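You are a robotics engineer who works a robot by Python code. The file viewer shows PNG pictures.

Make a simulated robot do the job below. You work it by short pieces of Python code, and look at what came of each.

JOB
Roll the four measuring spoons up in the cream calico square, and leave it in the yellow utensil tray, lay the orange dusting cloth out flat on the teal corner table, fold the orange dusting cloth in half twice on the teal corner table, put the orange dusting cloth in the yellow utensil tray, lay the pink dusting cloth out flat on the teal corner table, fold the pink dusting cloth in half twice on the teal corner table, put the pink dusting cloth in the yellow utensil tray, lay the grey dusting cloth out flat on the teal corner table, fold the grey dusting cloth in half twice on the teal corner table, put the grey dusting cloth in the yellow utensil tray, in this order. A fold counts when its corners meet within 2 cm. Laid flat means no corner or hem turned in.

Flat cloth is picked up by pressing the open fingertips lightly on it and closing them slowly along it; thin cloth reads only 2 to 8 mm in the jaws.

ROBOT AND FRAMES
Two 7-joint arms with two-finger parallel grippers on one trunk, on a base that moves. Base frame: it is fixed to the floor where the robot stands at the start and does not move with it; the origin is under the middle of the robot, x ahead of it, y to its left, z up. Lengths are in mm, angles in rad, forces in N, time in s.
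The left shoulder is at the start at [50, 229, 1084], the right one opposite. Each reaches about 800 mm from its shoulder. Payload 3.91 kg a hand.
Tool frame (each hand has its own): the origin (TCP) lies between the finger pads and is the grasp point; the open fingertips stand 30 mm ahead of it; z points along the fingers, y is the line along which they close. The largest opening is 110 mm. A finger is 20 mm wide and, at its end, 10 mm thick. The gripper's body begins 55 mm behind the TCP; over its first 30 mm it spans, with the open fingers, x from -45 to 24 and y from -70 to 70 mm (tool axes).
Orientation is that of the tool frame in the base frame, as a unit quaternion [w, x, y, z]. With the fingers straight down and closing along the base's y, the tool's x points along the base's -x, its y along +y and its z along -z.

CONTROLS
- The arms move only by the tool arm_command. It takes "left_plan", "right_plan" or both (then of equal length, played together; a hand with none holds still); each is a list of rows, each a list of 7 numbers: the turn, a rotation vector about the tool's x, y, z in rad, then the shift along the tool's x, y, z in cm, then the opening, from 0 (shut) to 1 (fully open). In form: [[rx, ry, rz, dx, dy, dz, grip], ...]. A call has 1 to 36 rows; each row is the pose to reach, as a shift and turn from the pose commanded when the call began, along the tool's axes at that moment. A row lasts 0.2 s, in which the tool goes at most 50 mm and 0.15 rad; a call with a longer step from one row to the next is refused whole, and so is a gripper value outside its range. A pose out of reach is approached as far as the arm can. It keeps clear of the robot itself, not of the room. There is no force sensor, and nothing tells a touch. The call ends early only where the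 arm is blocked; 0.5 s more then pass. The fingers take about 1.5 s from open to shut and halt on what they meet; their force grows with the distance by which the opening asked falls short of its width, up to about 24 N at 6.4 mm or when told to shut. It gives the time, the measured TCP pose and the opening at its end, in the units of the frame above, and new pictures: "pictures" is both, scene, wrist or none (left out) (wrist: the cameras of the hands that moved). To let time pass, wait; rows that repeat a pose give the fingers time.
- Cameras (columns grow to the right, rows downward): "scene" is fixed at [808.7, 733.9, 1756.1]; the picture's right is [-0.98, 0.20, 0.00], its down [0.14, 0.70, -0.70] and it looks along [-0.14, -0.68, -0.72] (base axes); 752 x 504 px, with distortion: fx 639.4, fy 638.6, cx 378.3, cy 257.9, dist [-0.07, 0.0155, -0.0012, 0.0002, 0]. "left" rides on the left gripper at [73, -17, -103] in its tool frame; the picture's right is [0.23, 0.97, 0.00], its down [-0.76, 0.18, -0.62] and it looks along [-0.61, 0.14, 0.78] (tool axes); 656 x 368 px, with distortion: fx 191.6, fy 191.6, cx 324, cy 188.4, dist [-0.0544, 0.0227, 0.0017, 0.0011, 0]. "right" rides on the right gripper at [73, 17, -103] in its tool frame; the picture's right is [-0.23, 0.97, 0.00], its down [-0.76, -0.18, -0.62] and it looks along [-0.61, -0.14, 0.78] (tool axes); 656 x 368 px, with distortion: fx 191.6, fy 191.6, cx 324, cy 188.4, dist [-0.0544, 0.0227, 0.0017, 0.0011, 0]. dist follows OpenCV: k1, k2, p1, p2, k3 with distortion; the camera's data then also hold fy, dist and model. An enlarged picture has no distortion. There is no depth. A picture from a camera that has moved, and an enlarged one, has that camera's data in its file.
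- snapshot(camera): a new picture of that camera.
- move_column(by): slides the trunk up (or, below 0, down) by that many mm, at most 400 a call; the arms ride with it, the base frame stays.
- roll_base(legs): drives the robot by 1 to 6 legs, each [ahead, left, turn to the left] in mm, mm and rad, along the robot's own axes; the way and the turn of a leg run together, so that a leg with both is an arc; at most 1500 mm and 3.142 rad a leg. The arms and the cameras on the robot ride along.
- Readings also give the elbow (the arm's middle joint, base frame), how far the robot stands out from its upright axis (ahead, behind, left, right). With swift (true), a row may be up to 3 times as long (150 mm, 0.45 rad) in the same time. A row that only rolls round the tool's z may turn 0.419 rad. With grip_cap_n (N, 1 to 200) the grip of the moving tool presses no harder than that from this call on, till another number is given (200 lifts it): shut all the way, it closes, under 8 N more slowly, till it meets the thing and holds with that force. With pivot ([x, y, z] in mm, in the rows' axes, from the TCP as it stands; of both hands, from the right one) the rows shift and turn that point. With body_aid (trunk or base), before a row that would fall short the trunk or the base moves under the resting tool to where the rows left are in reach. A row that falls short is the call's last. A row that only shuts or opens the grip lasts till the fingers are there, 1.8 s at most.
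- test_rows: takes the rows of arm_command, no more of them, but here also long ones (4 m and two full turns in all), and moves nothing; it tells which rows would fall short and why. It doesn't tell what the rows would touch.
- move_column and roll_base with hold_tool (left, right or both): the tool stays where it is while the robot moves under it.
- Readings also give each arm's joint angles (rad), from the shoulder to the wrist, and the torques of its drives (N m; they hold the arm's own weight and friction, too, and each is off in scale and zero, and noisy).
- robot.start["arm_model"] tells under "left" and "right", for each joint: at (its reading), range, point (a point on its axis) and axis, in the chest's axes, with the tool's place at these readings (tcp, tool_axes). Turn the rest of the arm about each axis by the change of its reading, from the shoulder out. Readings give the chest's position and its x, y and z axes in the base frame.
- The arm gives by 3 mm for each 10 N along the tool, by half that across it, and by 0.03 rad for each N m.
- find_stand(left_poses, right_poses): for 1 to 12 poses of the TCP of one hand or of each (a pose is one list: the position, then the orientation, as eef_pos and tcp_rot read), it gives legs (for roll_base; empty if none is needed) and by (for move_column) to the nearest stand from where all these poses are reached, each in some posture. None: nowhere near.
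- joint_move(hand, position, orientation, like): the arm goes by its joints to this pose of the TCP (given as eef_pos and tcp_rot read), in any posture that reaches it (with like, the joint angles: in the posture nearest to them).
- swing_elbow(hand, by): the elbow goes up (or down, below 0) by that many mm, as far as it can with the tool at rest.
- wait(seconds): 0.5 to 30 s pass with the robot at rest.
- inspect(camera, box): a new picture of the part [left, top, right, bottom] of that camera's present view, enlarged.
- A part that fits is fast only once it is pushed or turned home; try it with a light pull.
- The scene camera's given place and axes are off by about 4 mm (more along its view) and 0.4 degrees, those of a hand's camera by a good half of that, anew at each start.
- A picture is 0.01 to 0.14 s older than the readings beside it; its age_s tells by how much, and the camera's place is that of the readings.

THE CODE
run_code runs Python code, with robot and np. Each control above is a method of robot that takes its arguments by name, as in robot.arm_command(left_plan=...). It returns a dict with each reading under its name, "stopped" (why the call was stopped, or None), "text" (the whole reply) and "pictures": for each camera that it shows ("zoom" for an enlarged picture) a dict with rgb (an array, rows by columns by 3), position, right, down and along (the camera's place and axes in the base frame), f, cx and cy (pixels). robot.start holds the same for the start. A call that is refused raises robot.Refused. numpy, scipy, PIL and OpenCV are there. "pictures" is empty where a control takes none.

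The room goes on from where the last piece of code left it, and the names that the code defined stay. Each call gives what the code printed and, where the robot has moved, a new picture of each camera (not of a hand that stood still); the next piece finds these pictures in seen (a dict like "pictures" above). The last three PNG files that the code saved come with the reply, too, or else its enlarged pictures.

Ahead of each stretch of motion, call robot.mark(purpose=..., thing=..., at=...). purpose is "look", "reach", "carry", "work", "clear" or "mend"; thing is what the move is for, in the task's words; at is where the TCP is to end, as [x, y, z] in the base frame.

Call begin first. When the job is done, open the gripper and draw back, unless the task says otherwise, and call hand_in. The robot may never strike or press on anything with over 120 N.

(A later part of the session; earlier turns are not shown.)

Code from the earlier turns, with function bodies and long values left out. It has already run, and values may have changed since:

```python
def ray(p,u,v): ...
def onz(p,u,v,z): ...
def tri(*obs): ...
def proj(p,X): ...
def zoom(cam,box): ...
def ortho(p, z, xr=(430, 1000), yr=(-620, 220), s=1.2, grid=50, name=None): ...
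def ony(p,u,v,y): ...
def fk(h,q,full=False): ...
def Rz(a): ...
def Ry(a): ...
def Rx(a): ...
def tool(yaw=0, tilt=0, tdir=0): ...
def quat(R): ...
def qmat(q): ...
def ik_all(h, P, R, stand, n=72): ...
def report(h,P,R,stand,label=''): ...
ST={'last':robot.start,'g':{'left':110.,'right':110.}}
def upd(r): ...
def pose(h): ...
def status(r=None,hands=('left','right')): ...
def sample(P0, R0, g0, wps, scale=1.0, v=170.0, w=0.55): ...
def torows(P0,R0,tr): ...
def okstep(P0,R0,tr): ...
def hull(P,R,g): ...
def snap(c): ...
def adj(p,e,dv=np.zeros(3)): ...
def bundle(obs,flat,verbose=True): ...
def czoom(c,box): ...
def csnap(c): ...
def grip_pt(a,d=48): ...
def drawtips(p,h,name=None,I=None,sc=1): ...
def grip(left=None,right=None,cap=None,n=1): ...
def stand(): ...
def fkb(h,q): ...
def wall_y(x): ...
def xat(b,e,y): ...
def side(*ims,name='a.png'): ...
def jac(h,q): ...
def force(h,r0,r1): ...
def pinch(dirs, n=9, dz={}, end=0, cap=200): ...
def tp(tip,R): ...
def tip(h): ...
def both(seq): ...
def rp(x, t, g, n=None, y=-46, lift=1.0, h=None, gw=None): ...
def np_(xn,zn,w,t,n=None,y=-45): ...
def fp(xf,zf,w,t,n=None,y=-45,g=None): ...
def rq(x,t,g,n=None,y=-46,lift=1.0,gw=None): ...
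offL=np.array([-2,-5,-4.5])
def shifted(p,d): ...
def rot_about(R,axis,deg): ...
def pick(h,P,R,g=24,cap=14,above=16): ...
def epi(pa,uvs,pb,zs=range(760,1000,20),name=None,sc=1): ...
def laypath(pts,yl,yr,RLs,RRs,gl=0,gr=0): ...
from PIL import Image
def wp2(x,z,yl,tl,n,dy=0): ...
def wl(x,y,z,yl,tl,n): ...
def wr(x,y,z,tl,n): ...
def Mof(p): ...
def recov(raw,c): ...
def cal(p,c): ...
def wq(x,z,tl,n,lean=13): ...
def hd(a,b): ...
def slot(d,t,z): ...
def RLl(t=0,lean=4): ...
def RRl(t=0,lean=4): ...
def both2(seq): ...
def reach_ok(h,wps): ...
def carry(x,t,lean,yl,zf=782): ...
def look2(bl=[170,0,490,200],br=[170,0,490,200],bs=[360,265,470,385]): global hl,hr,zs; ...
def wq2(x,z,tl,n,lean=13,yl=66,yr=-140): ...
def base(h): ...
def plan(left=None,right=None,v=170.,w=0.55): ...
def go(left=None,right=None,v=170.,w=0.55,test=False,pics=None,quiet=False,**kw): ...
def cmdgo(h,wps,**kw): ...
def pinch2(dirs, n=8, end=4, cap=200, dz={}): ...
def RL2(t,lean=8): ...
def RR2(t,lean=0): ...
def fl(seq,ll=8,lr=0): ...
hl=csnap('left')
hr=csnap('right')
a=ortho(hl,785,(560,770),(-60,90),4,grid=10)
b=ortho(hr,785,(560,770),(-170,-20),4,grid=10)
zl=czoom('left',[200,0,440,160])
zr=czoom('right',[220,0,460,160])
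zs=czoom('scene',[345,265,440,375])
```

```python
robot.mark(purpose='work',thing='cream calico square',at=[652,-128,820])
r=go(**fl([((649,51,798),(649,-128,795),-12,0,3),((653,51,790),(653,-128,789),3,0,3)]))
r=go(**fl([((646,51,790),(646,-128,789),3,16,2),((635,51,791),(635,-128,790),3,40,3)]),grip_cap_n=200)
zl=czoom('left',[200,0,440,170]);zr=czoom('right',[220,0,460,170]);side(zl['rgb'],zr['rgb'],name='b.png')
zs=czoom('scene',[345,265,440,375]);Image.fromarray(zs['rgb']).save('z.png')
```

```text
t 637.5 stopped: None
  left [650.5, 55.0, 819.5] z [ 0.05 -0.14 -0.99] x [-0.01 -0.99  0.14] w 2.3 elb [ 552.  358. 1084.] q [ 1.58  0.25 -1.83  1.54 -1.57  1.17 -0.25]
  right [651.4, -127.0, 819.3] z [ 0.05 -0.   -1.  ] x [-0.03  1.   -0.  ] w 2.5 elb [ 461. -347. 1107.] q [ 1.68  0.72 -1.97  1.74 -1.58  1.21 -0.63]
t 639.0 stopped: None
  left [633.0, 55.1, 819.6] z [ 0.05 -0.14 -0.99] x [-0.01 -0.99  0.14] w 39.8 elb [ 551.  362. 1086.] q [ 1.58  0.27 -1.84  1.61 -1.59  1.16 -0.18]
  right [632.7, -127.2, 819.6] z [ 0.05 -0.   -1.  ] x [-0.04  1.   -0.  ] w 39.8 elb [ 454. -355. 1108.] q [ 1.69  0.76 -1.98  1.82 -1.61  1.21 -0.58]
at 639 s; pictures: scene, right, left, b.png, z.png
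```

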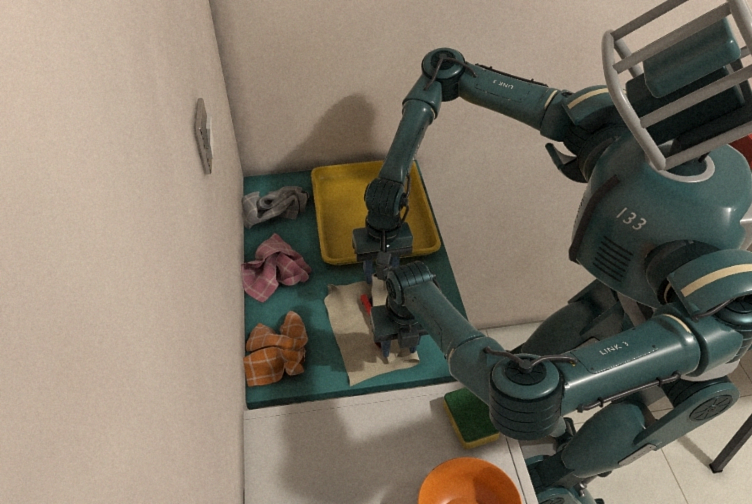

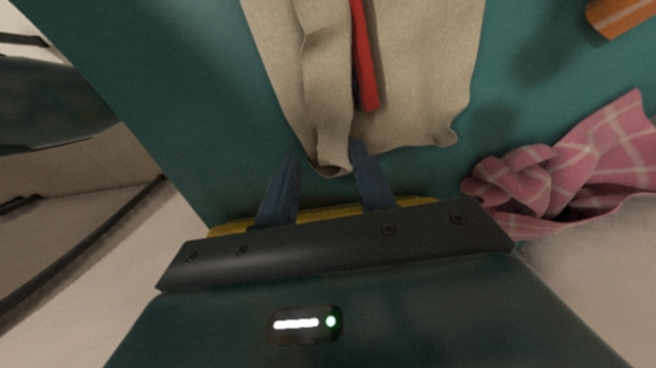

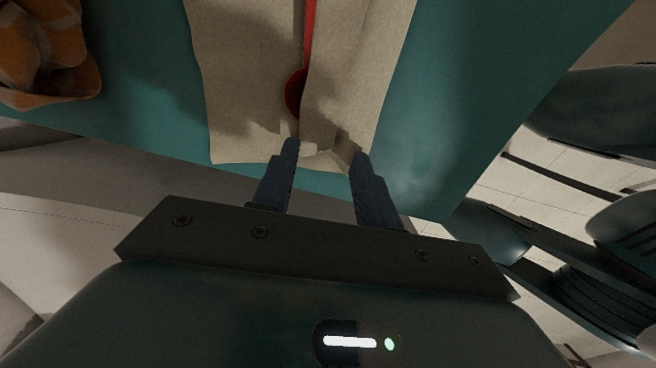

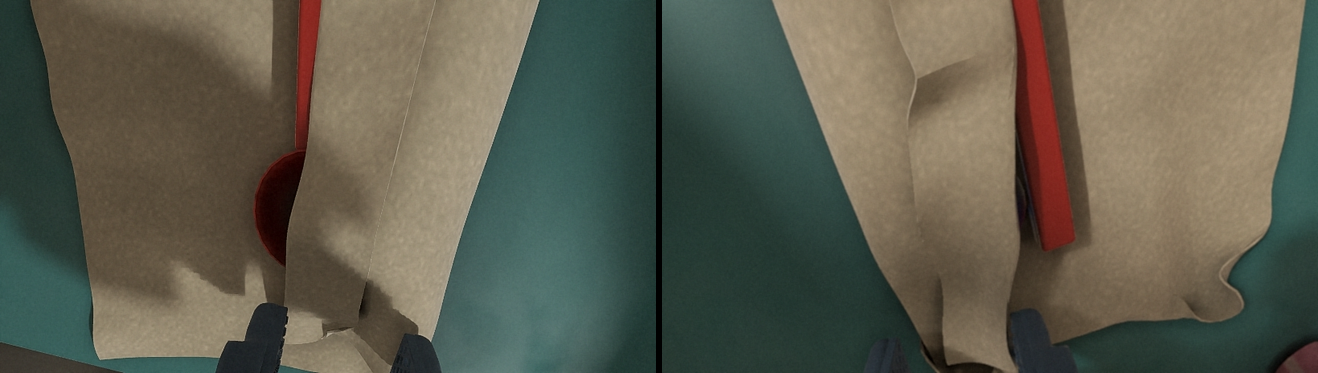

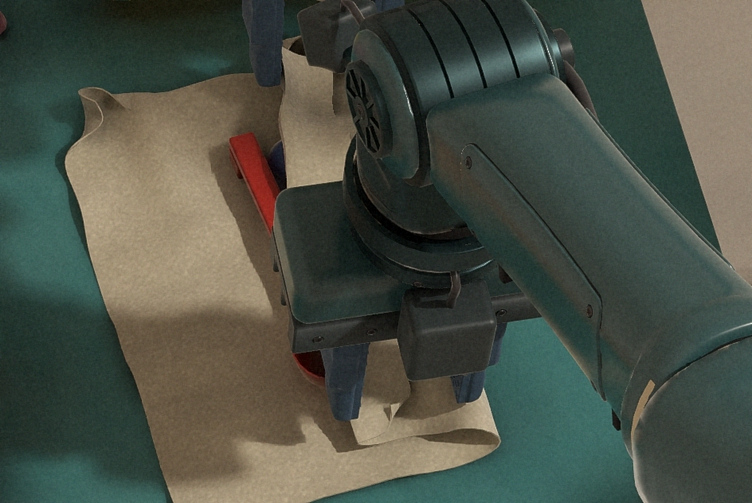

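```python
zl=czoom('left',[270,105,390,190]);zr=czoom('right',[270,105,390,190]);side(zl['rgb'],zr['rgb'],name='b.png')
zs1=czoom('scene',[375,305,420,335+35]);zs2=czoom('scene',[360,265,405,300]);side(zs1['rgb'],zs2['rgb'],name='z.png')
hl=csnap('left');hr=csnap('right')
a=ortho(hl,783,(570,770),(-60,90),4,grid=10);b=ortho(hr,785,(570,770),(-170,-20),4,grid=10);side(a,b,name='a.png')
print(zl['rgb'].shape,zs1['rgb'].shape,zs2['rgb'].shape)
```

```text
(373, 656, 3) (503, 752, 3) (503, 752, 3)
at 639 s; pictures: b.png, z.png, a.png
```

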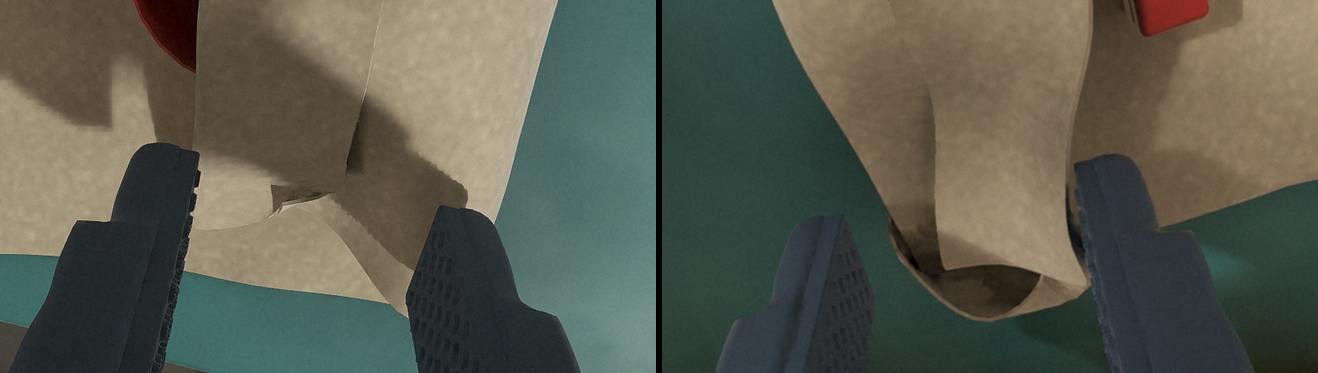

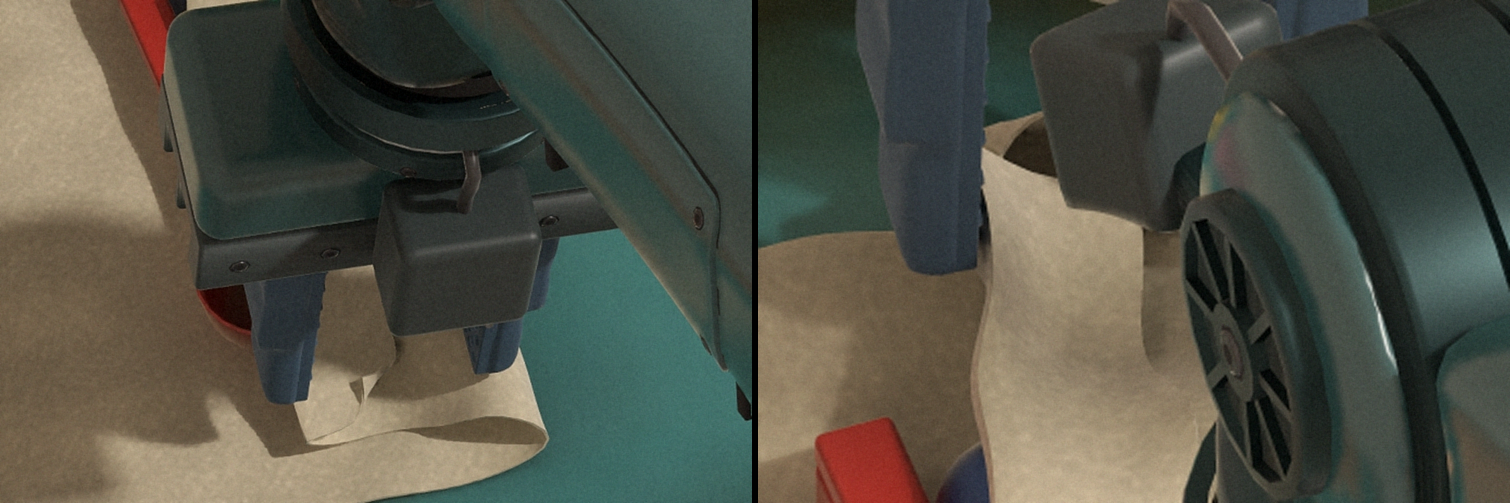

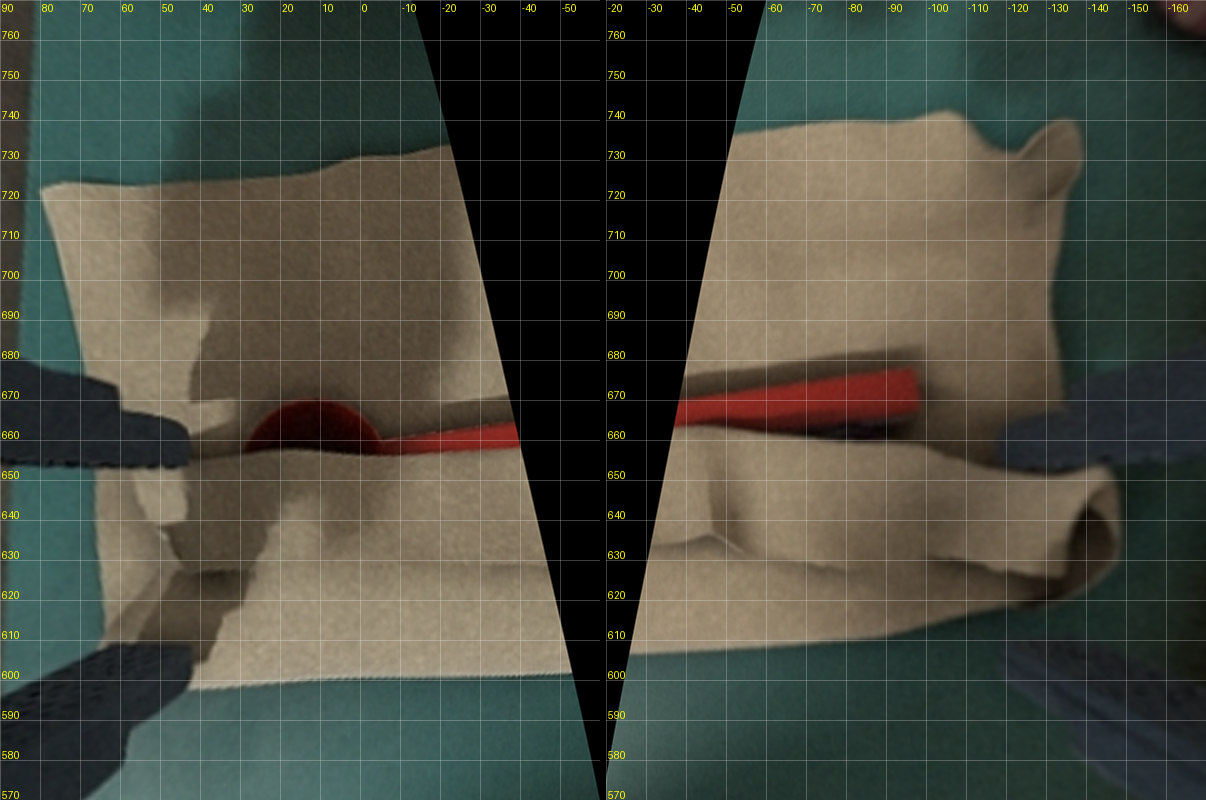

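```python
def nf(seq,ll=8,lr=0):
    # waypoints for the end edge of the NEAR finger's pad
    L=[];Rr=[]
    for pl,pr,t,g,n in seq:
        a=RL2(t,ll);b=RR2(t,lr)
        L.append((tp(pl,a)+a[:,1]*np.sign(a[0,1])*g/2,a,g,n));Rr.append((tp(pr,b)+b[:,1]*np.sign(b[0,1])*g/2,b,g,n))
    return dict(left=L,right=Rr)
robot.mark(purpose='mend',thing='cream calico square',at=[655,-118,810])
r=go(**nf([((615,48,797),(616,-121,801),6,64,4),((620,47.5,786),(622,-118,791),8,72,2),((622,47.5,774),(624,-118,779),8,72,3)]))
zl=czoom('left',[280,90,440,190]);zr=czoom('right',[200,90,360,190]);side(zl['rgb'],zr['rgb'],name='b.png')
zs=czoom('scene',[345,265,440,375]);Image.fromarray(zs['rgb']).save('z.png')
```

```text
t 641.4 stopped: None
  left [653.5, 52.4, 809.0] z [ 0.13 -0.15 -0.98] x [-0.02 -0.99  0.15] w 71.8 elb [ 551.  358. 1081.] q [ 1.57  0.26 -1.86  1.58 -1.69  1.1  -0.17]
  right [655.1, -117.0, 813.0] z [ 0.14  0.01 -0.99] x [-0.03  1.    0.  ] w 71.8 elb [ 462. -347. 1103.] q [ 1.67  0.72 -1.97  1.79 -1.7   1.15 -0.55]
at 642 s; pictures: scene, right, left, b.png, z.png
```

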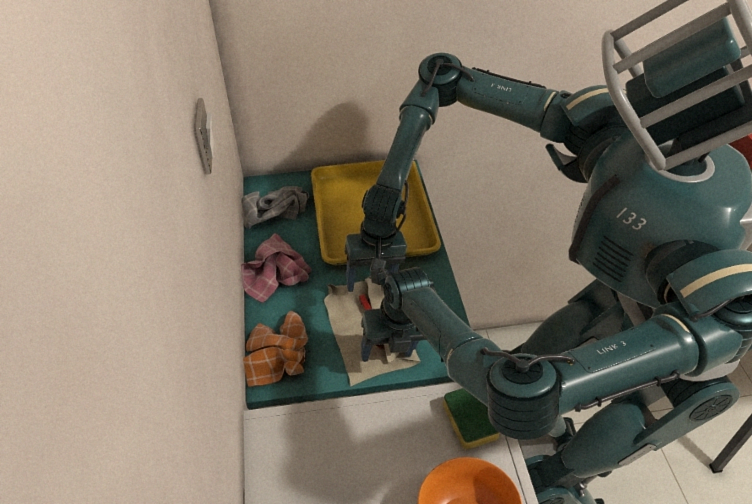

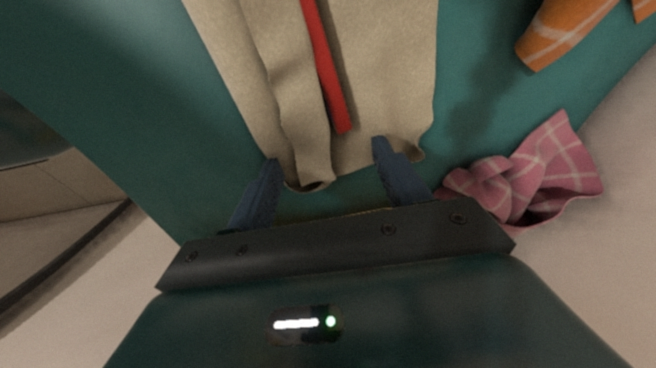

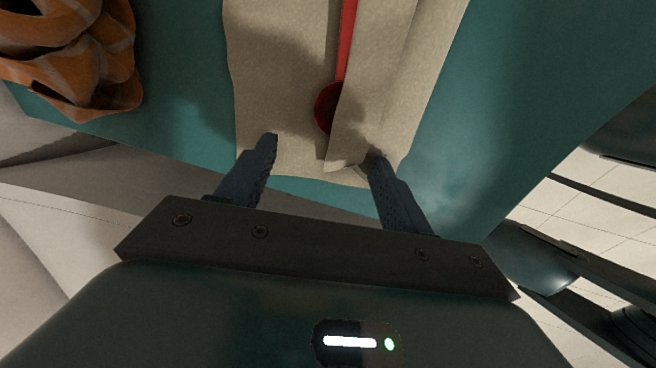

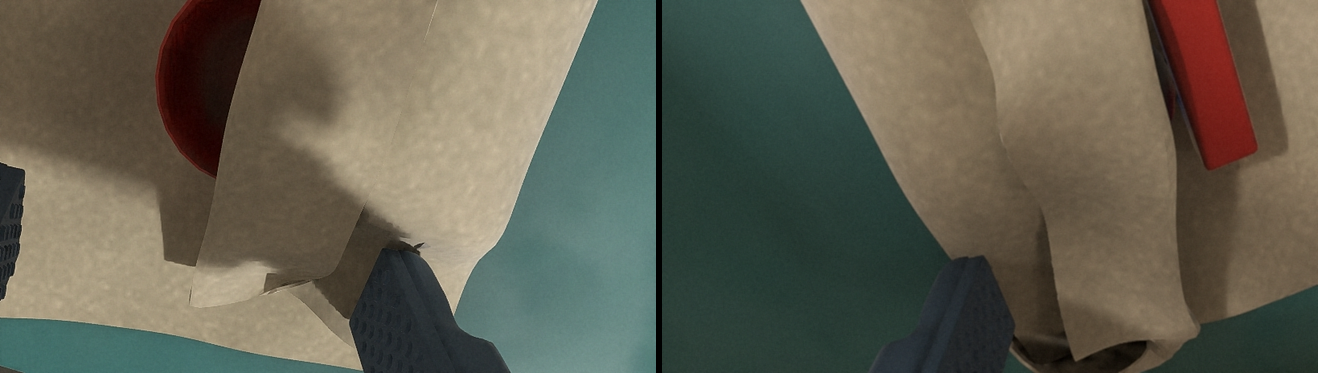

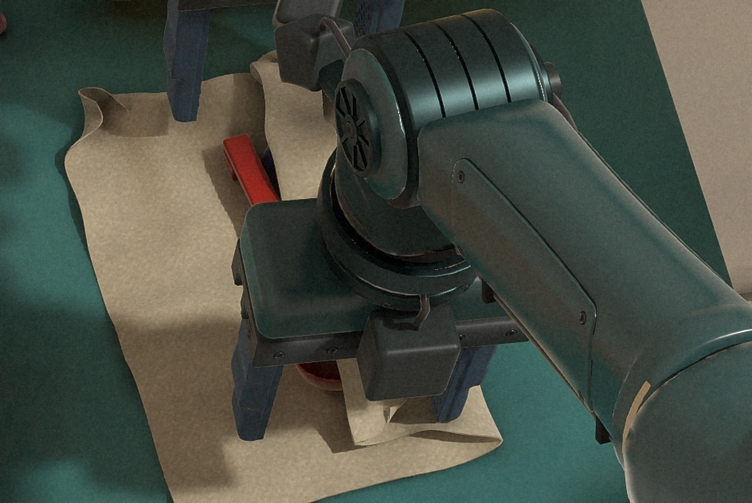

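```python
r=go(**nf([((633,48,774.5),(637,-118,780),8,72,3),((640,47.5,781),(644,-118,788),10,72,2),((649,47.5,792),(653,-118,798),12,72,3)]))
zl=czoom('left',[250,40,450,190]);zr=czoom('right',[190,40,390,190]);side(zl['rgb'],zr['rgb'],name='b.png')
zs=czoom('scene',[345,265,440,375]);Image.fromarray(zs['rgb']).save('z.png')
```

```text
t 643.7 stopped: None
  left [678.1, 52.4, 828.8] z [ 0.19 -0.15 -0.97] x [-0.03 -0.99  0.15] w 71.8 elb [ 552.  358. 1091.] q [ 1.6   0.25 -1.85  1.55 -1.7   1.11 -0.2 ]
  right [681.1, -116.2, 833.7] z [ 0.2   0.01 -0.98] x [-0.04  1.   -0.  ] w 71.8 elb [ 464. -343. 1109.] q [ 1.69  0.7  -1.94  1.74 -1.71  1.15 -0.57]
at 645 s; pictures: scene, right, left, b.png, z.png
```

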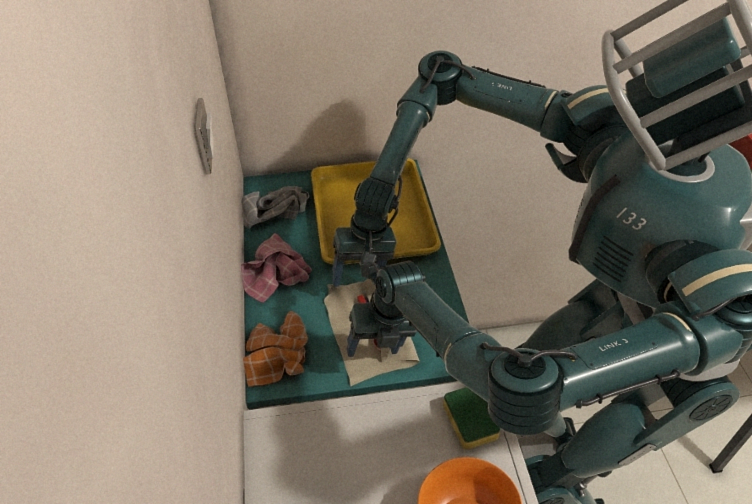

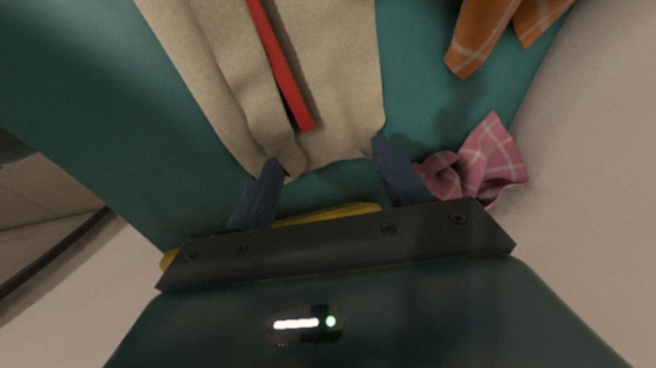

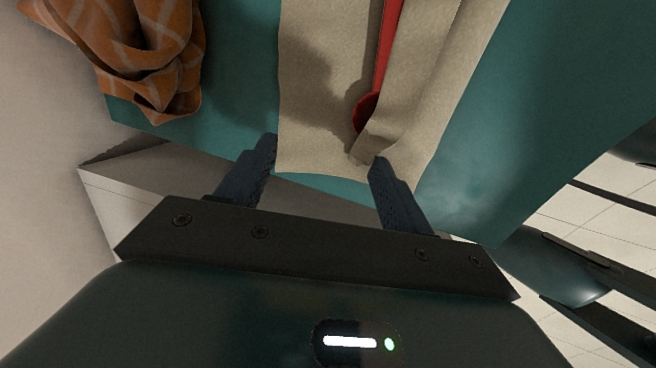

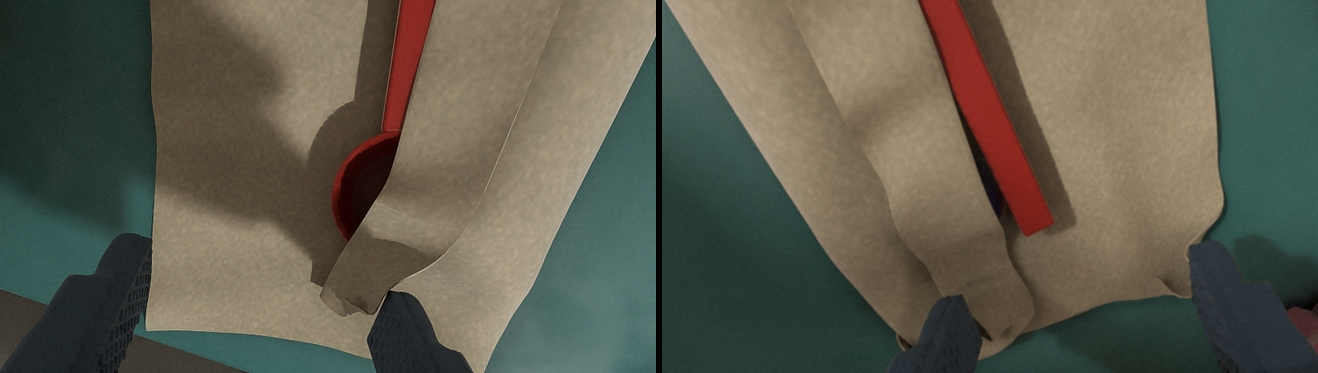

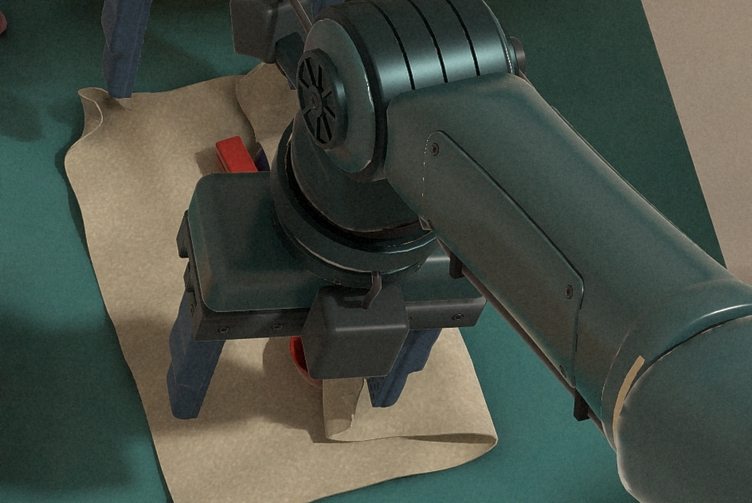

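```python
zl=czoom('left',[335,120,415,185]);zr=czoom('right',[240,125,320,190]);side(zl['rgb'],zr['rgb'],name='b.png')
zs=czoom('scene',[365,340,410,372]);Image.fromarray(zs['rgb']).save('z.png')
for nm,p,h in(('L',zl,'left'),('R',zr,'right')):
    P,R=pose(h);g=ST['last'][h+'_width'];sy=-np.sign(R[0,1])
    print(nm,[np.round(proj(p,(P+R@np.array([sx*10,sy*g/2,30]))[None])[0]) for sx in(1,-1)],[np.round(P+R@np.array([sx*10,sy*g/2,30])) for sx in(1,-1)])
```

```text
L [array([296., 205.]), array([245., 322.])] [array([648.,  38., 794.]), array([649.,  58., 791.])]
R [array([330., 191.]), array([379., 304.])] [array([ 652., -107.,  797.]), array([ 652., -127.,  797.])]
at 646 s; pictures: b.png, z.png
```

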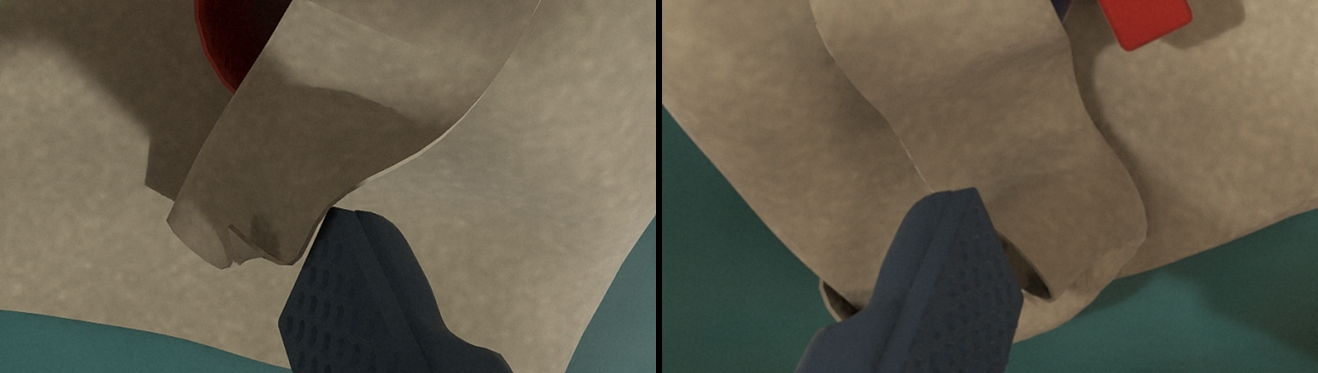

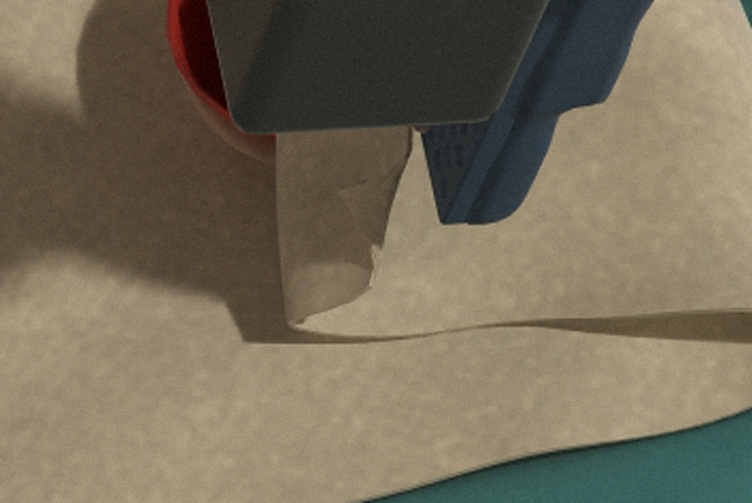

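```python
sL=shifted(zs,offL)
print('L hem corner',tri((zl,293,264),(sL,372,285)))
print('L fold end',tri((zl,167,220),(sL,292,322)))
for nm,(u,v) in dict(corner=(388,298),edge=(270,190),fold=(484,235),edge2=(160,30)).items():
    print(nm,[np.round(onz(zr,u,v,z)) for z in (775,782,789,796)])
hl=csnap('left');hr=csnap('right')
a=ortho(hl,783,(570,770),(-60,90),4,grid=10);b=ortho(hr,785,(570,770),(-170,-20),4,grid=10);side(a,b,name='a.png')
```

```text
L hem corner (array([647.71828937,  51.88756439, 776.06605014]), [5.0, 5.0])
L fold end (array([663.08786786,  52.42002403, 770.98870298]), [0.3, 0.3])
corner [array([ 651., -140.,  775.]), array([ 652., -136.,  782.]), array([ 653., -132.,  789.]), array([ 654., -127.,  796.])]
edge [array([ 639., -115.,  775.]), array([ 641., -112.,  782.]), array([ 642., -109.,  789.]), array([ 644., -105.,  796.])]
fold [array([ 670., -133.,  775.]), array([ 670., -129.,  782.]), array([ 671., -125.,  789.]), array([ 671., -121.,  796.])]
edge2 [array([634., -87., 775.]), array([635., -85., 782.]), array([637., -83., 789.]), array([639., -81., 796.])]
at 646 s; pictures: a.png
```

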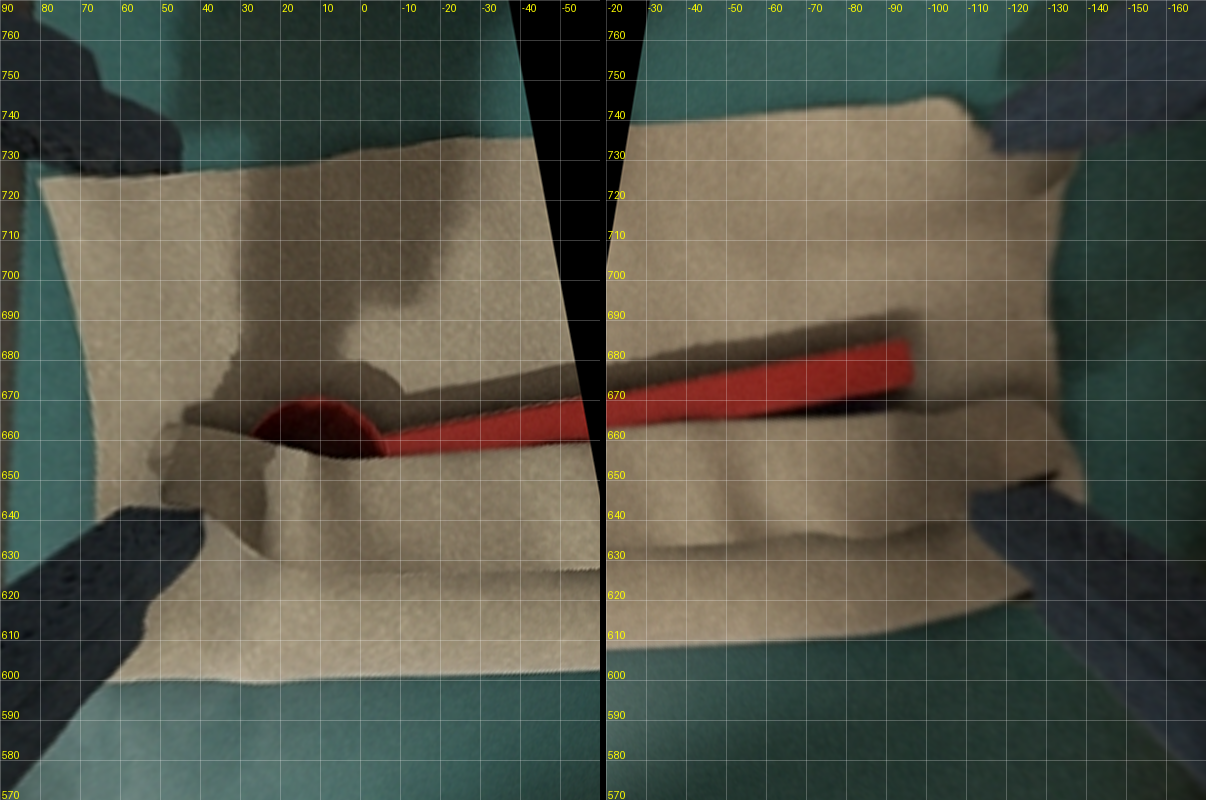

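```python
zr0=zr;hr0=hr
robot.mark(purpose='mend',thing='cream calico square',at=[655,-121,825])
r=go(**nf([((636,47.5,794),(638,-120,801),4,50,3),((634,47.5,788),(634,-121,797),0,42,2)]))
zl=czoom('left',[270,110,390,190]);zr=czoom('right',[265,110,385,190]);side(zl['rgb'],zr['rgb'],name='b.png')
zs=czoom('scene',[365,340,410,372]);zs2=czoom('scene',[355,270,400,302]);side(zs['rgb'],zs2['rgb'],name='z.png')
```

```text
t 647.0 stopped: None
  left [653.9, 51.5, 817.8] z [-0.   -0.15 -0.99] x [ 0.   -0.99  0.15] w 42.3 elb [ 552.  354. 1076.] q [ 1.55  0.24 -1.8   1.48 -1.52  1.19 -0.3 ]
  right [654.3, -119.8, 826.5] z [ 0.  0. -1.] x [-0.03  1.    0.  ] w 42.3 elb [ 468. -339. 1105.] q [ 1.67  0.69 -1.93  1.69 -1.53  1.27 -0.67]
at 647 s; pictures: scene, right, left, b.png, z.png
```

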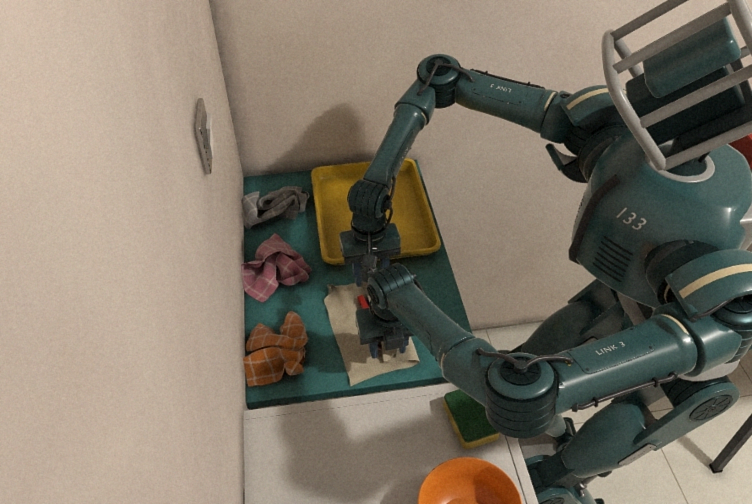

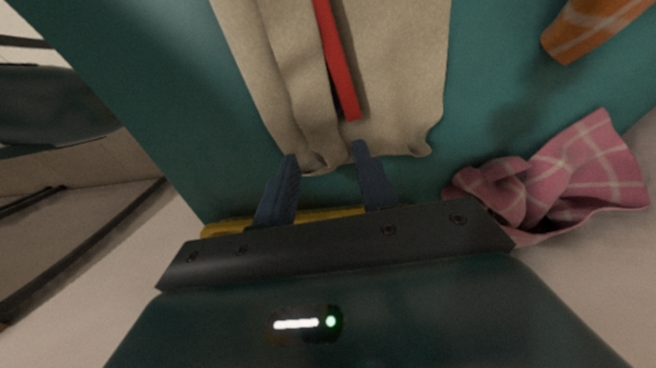

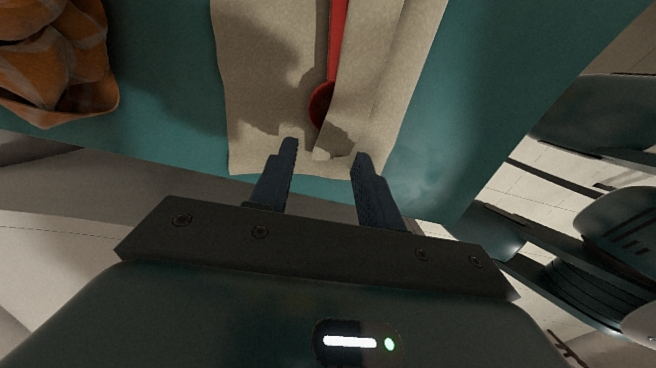

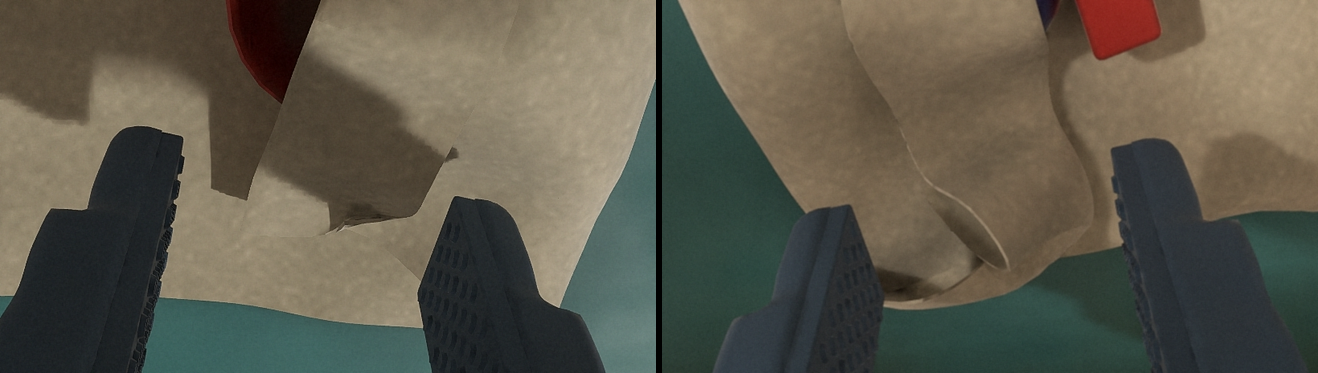

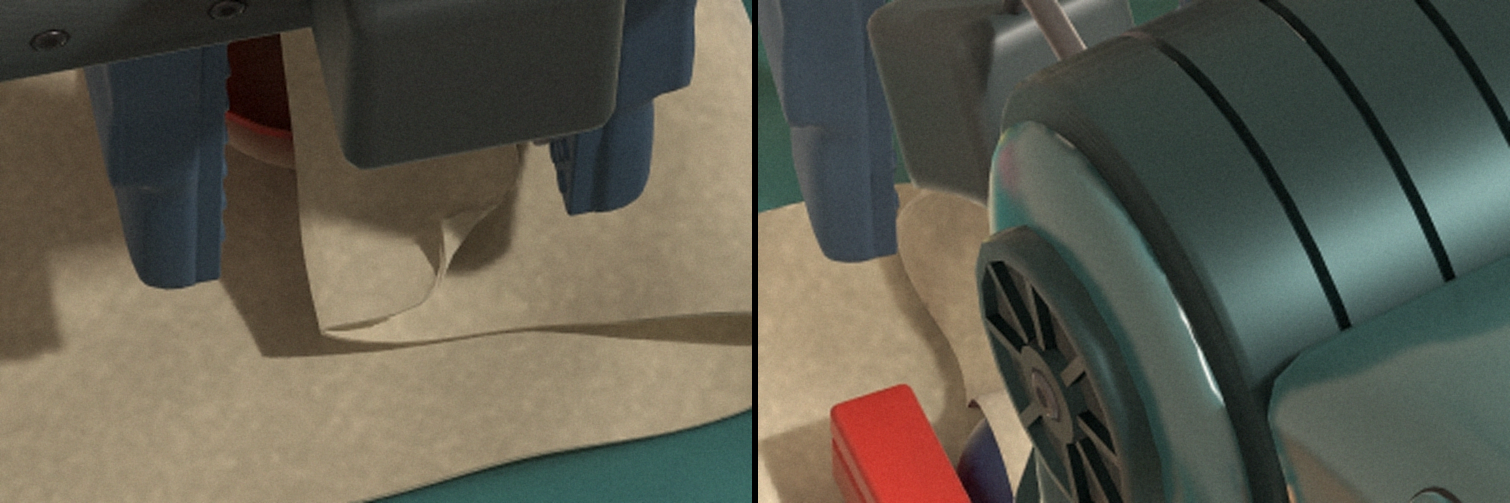

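```python
sL=shifted(zs,offL)
print('L hem corner',tri((zl,415,213),(sL,503,200)))
print('L fold end',tri((zl,238,236),(sL,323,333)))
print('L tangle',tri((zl,335,228),(sL,440,272)))
print('R corner',tri((zr0,388,298),(zr,345,268)))
print('R edge',tri((zr0,270,190),(zr,252,160)))
print('R fold',tri((zr0,484,235),(zr,430,215)))
print('R redcorner',tri((zr0,468,50),(zr,438,58)),tri((zr0,530,20),(zr,498,37)))
for nm,(u,v) in dict(corner=(345,268),edge=(268,183),fold=(430,215)).items():
    print(nm,[np.round(onz(zr,u,v,z)) for z in (775,782,789,796)])
```

```text
L hem corner (array([632.73915125,  44.41438639, 778.11607608]), [1.8, 1.8])
L fold end (array([660.45160498,  57.08931808, 774.33078823]), [0.6, 0.6])
L tangle (array([643.86790269,  51.47163533, 774.78551821]), [0.1, 0.1])
R corner (array([ 654.14540758, -126.4514084 ,  797.45194053]), [0.1, 0.1])
R edge (array([ 638.4864482 , -115.78896239,  771.05428202]), [0.8, 0.8])
R fold (array([ 670.46727791, -126.058405  ,  786.04003137]), [0.7, 0.7])
R redcorner (array([ 675.85364316, -100.67502821,  775.88444341]), [0.2, 0.2]) (array([685.6434231 , -96.70267263, 782.05164369]), [0.0, 0.0])
corner [array([ 652., -140.,  775.]), array([ 653., -136.,  782.]), array([ 653., -132.,  789.]), array([ 654., -127.,  796.])]
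edge [array([ 641., -118.,  775.]), array([ 642., -115.,  782.]), array([ 643., -112.,  789.]), array([ 644., -108.,  796.])]
fold [array([ 671., -131.,  775.]), array([ 671., -127.,  782.]), array([ 670., -124.,  789.]), array([ 670., -120.,  796.])]
at 647 s; pictures: none, as the robot has not moved
```

```python
robot.mark(purpose='mend',thing='cream calico square',at=[665,-121,818])
def nf2(sl,sr,ll=8,lr=0):
    a=nf([(p,p,t,g,n) for p,t,g,n in sl],ll,lr)['left'] if sl else None
    b=nf([(p,p,t,g,n) for p,t,g,n in sr],ll,lr)['right'] if sr else None
    return dict(left=a,right=b)
r=go(**nf2([((626,48.5,785),2,50,2),((626,48.5,770.5),4,50,3),((636,48.5,770.5),4,44,2),((642,48,777),4,38,2),((650,47.5,785),2,28,2)],
           [((634,-121,795),0,43,2),((634,-121,785),0,43,3),((643,-121,785),0,34,2),((651,-121,786),0,27,2),((657,-121,788),0,20,2)]))
zl=czoom('left',[270,110,390,190]);zr=czoom('right',[265,110,385,190]);side(zl['rgb'],zr['rgb'],name='b.png')
zs=czoom('scene',[365,340,410,372]);zs2=czoom('scene',[355,270,400,302]);side(zs['rgb'],zs2['rgb'],name='z.png')
```

```text
t 649.6 stopped: None
  left [662.3, 51.6, 814.4] z [ 0.03 -0.15 -0.99] x [-0.01 -0.99  0.15] w 27.6 elb [ 553.  350. 1080.] q [ 1.57  0.23 -1.84  1.47 -1.53  1.16 -0.31]
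  right [666.3, -119.7, 817.7] z [ 0.  0. -1.] x [-0.03  1.    0.  ] w 20.0 elb [ 474. -331. 1101.] q [ 1.66  0.66 -1.95  1.62 -1.51  1.25 -0.7 ]
at 650 s; pictures: scene, right, left, b.png, z.png
```

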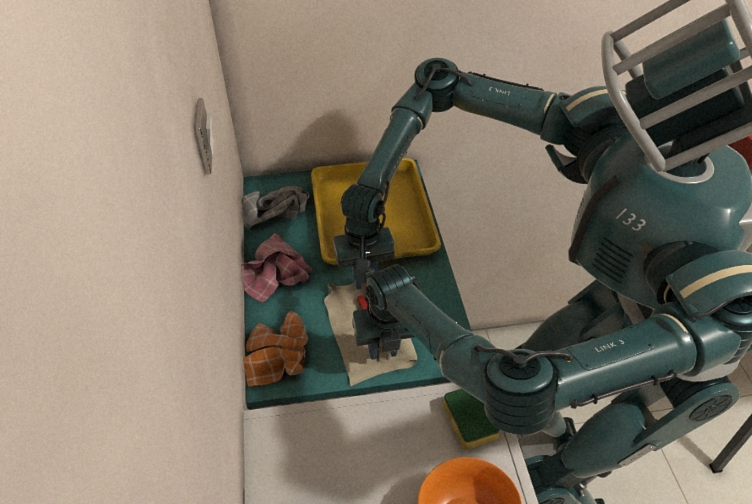

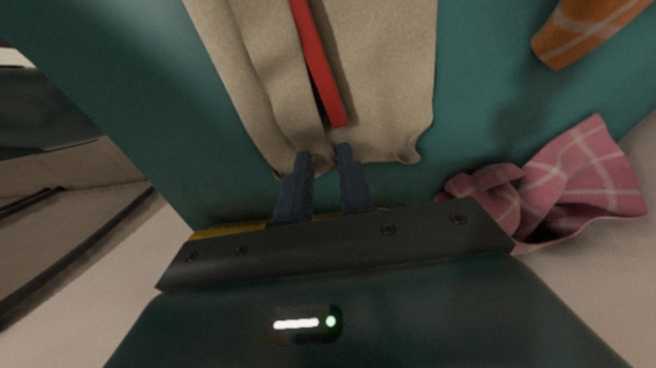

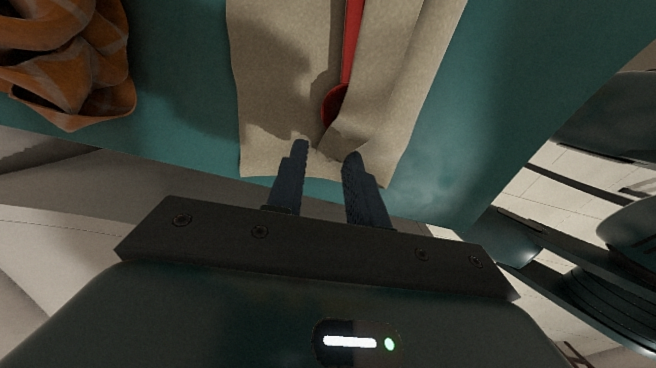

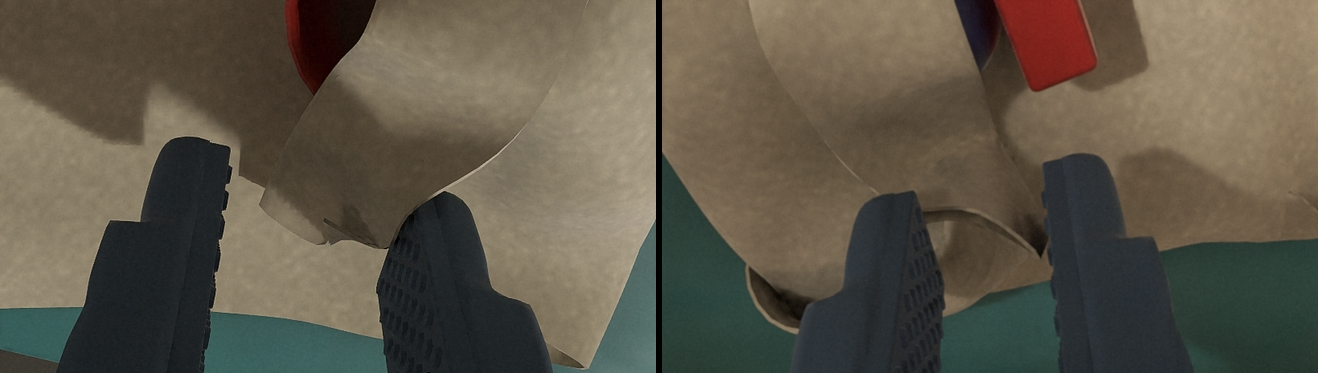

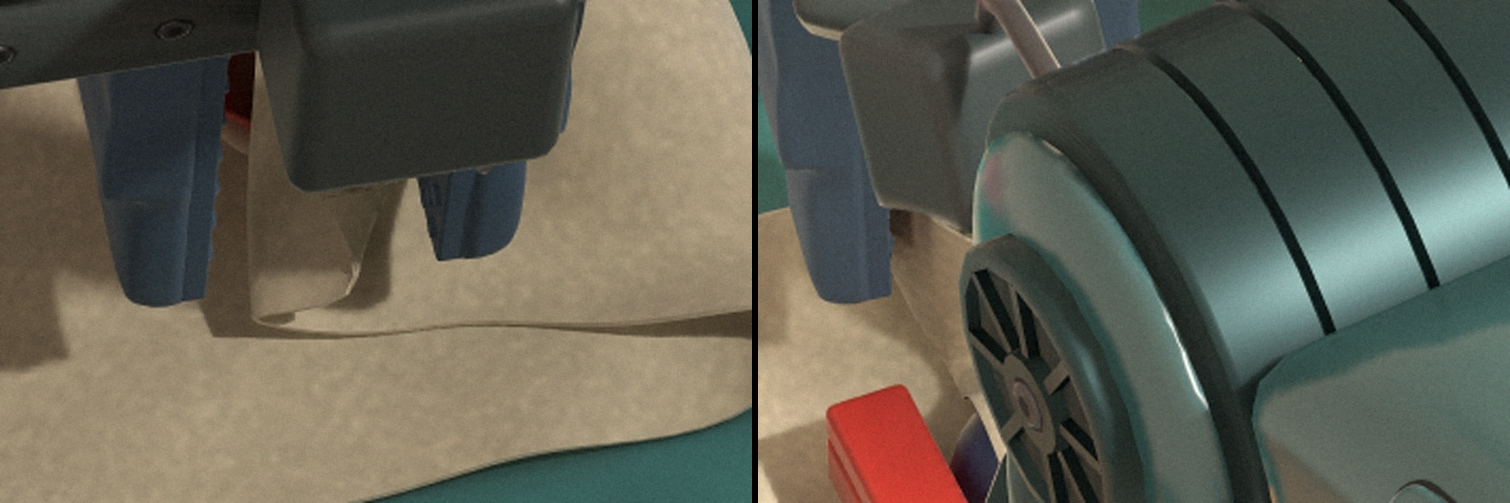

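```python
r=go(**nf2([((657,46.5,784),0,14,3),((661,46,783),0,0,4)],[((662,-120,786),0,11,3),((667,-120,785),0,0,4)]),grip_cap_n=6)
zl=czoom('left',[270,90,390,170]);zr=czoom('right',[265,90,385,170]);side(zl['rgb'],zr['rgb'],name='b.png')
zs=czoom('scene',[365,340,410,372]);zs2=czoom('scene',[355,270,400,302]);side(zs['rgb'],zs2['rgb'],name='z.png')
```

```text
t 654.4 stopped: None
  left [660.4, 50.4, 812.2] z [-0.   -0.14 -0.99] x [-0.   -0.99  0.14] w 2.1 elb [ 553.  348. 1077.] q [ 1.56  0.22 -1.83  1.44 -1.5   1.18 -0.33]
  right [666.4, -119.6, 814.8] z [ 0.  0. -1.] x [-0.03  1.    0.  ] w 2.3 elb [ 474. -331. 1100.] q [ 1.66  0.66 -1.95  1.62 -1.52  1.24 -0.7 ]
at 655 s; pictures: scene, right, left, b.png, z.png
```

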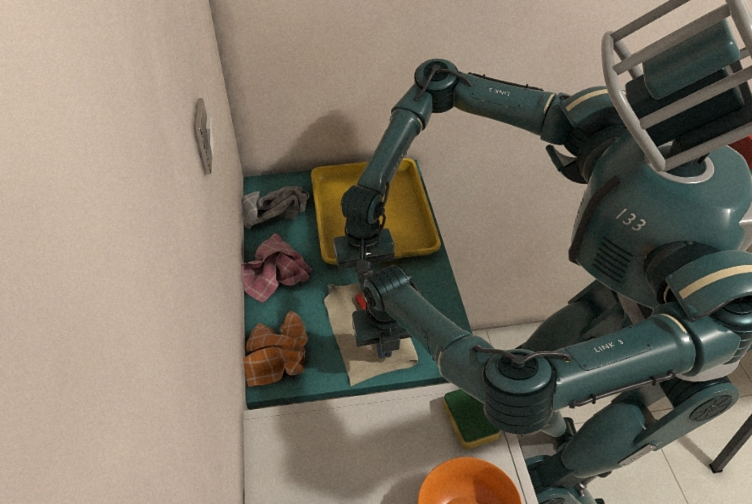

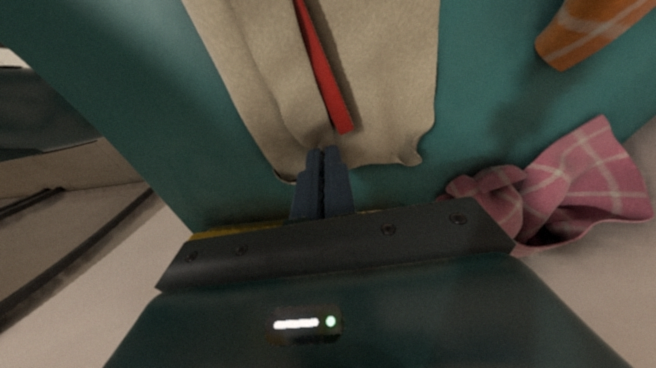

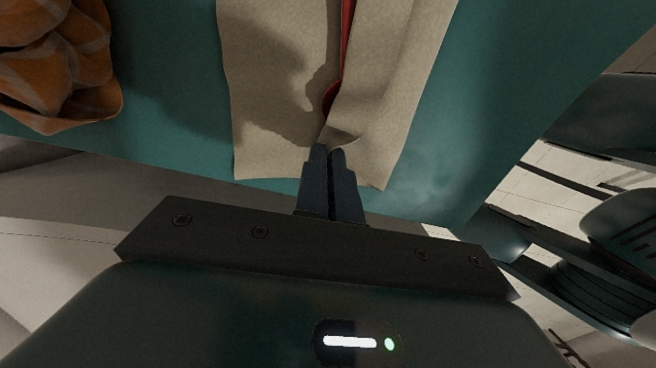

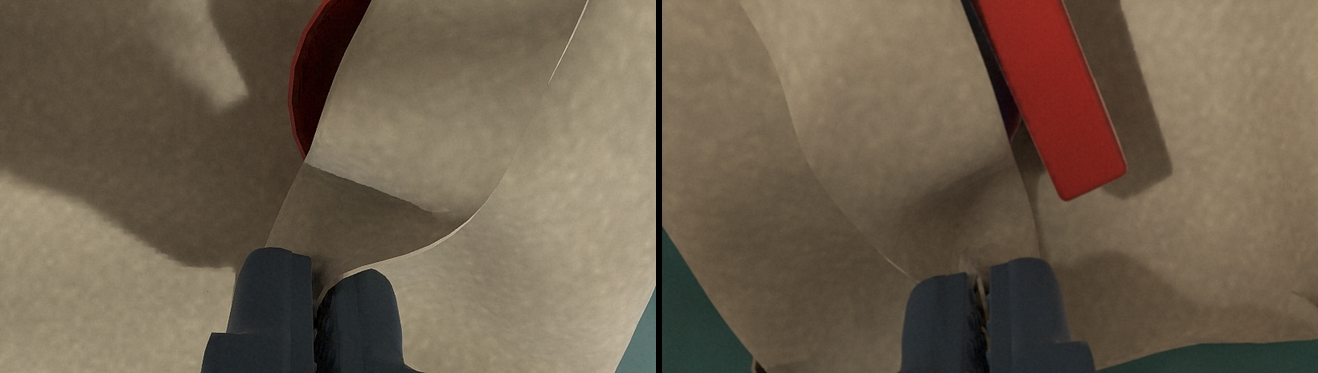

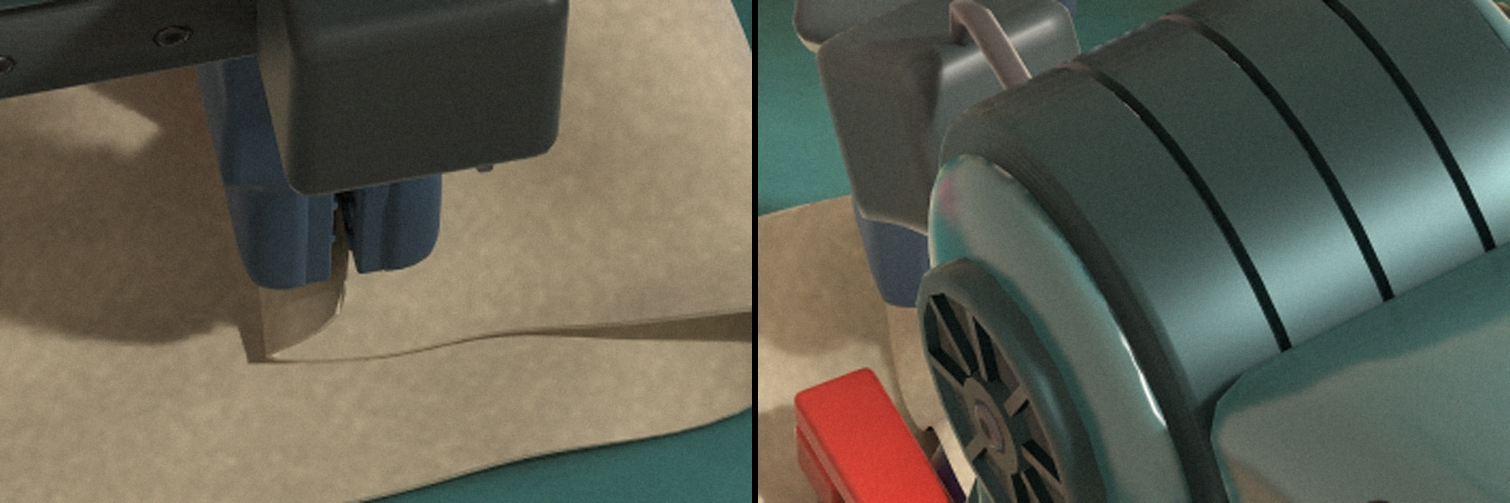

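```python
robot.mark(purpose='work',thing='cream calico square',at=[676,-126,845])
r=go(**fl([((662,48,798),(667,-122,799),0,0,3),((665,51,818),(672,-125,818),-8,0,4)]))
zl=czoom('left',[200,0,440,170]);zr=czoom('right',[220,0,460,170]);side(zl['rgb'],zr['rgb'],name='b.png')
zs=czoom('scene',[335,265,430,375]);Image.fromarray(zs['rgb']).save('z.png')
```

```text
t 657.3 stopped: None
  left [668.0, 54.5, 846.8] z [-0.14 -0.14 -0.98] x [ 0.02 -0.99  0.14] w 2.1 elb [ 554.  341. 1083.] q [ 1.58  0.2  -1.75  1.3  -1.32  1.34 -0.46]
  right [675.4, -124.0, 847.8] z [-0.14 -0.   -0.99] x [-0.04  1.    0.  ] w 2.3 elb [ 483. -317. 1108.] q [ 1.68  0.6  -1.9   1.47 -1.35  1.42 -0.83]
at 658 s; pictures: scene, right, left, b.png, z.png
```

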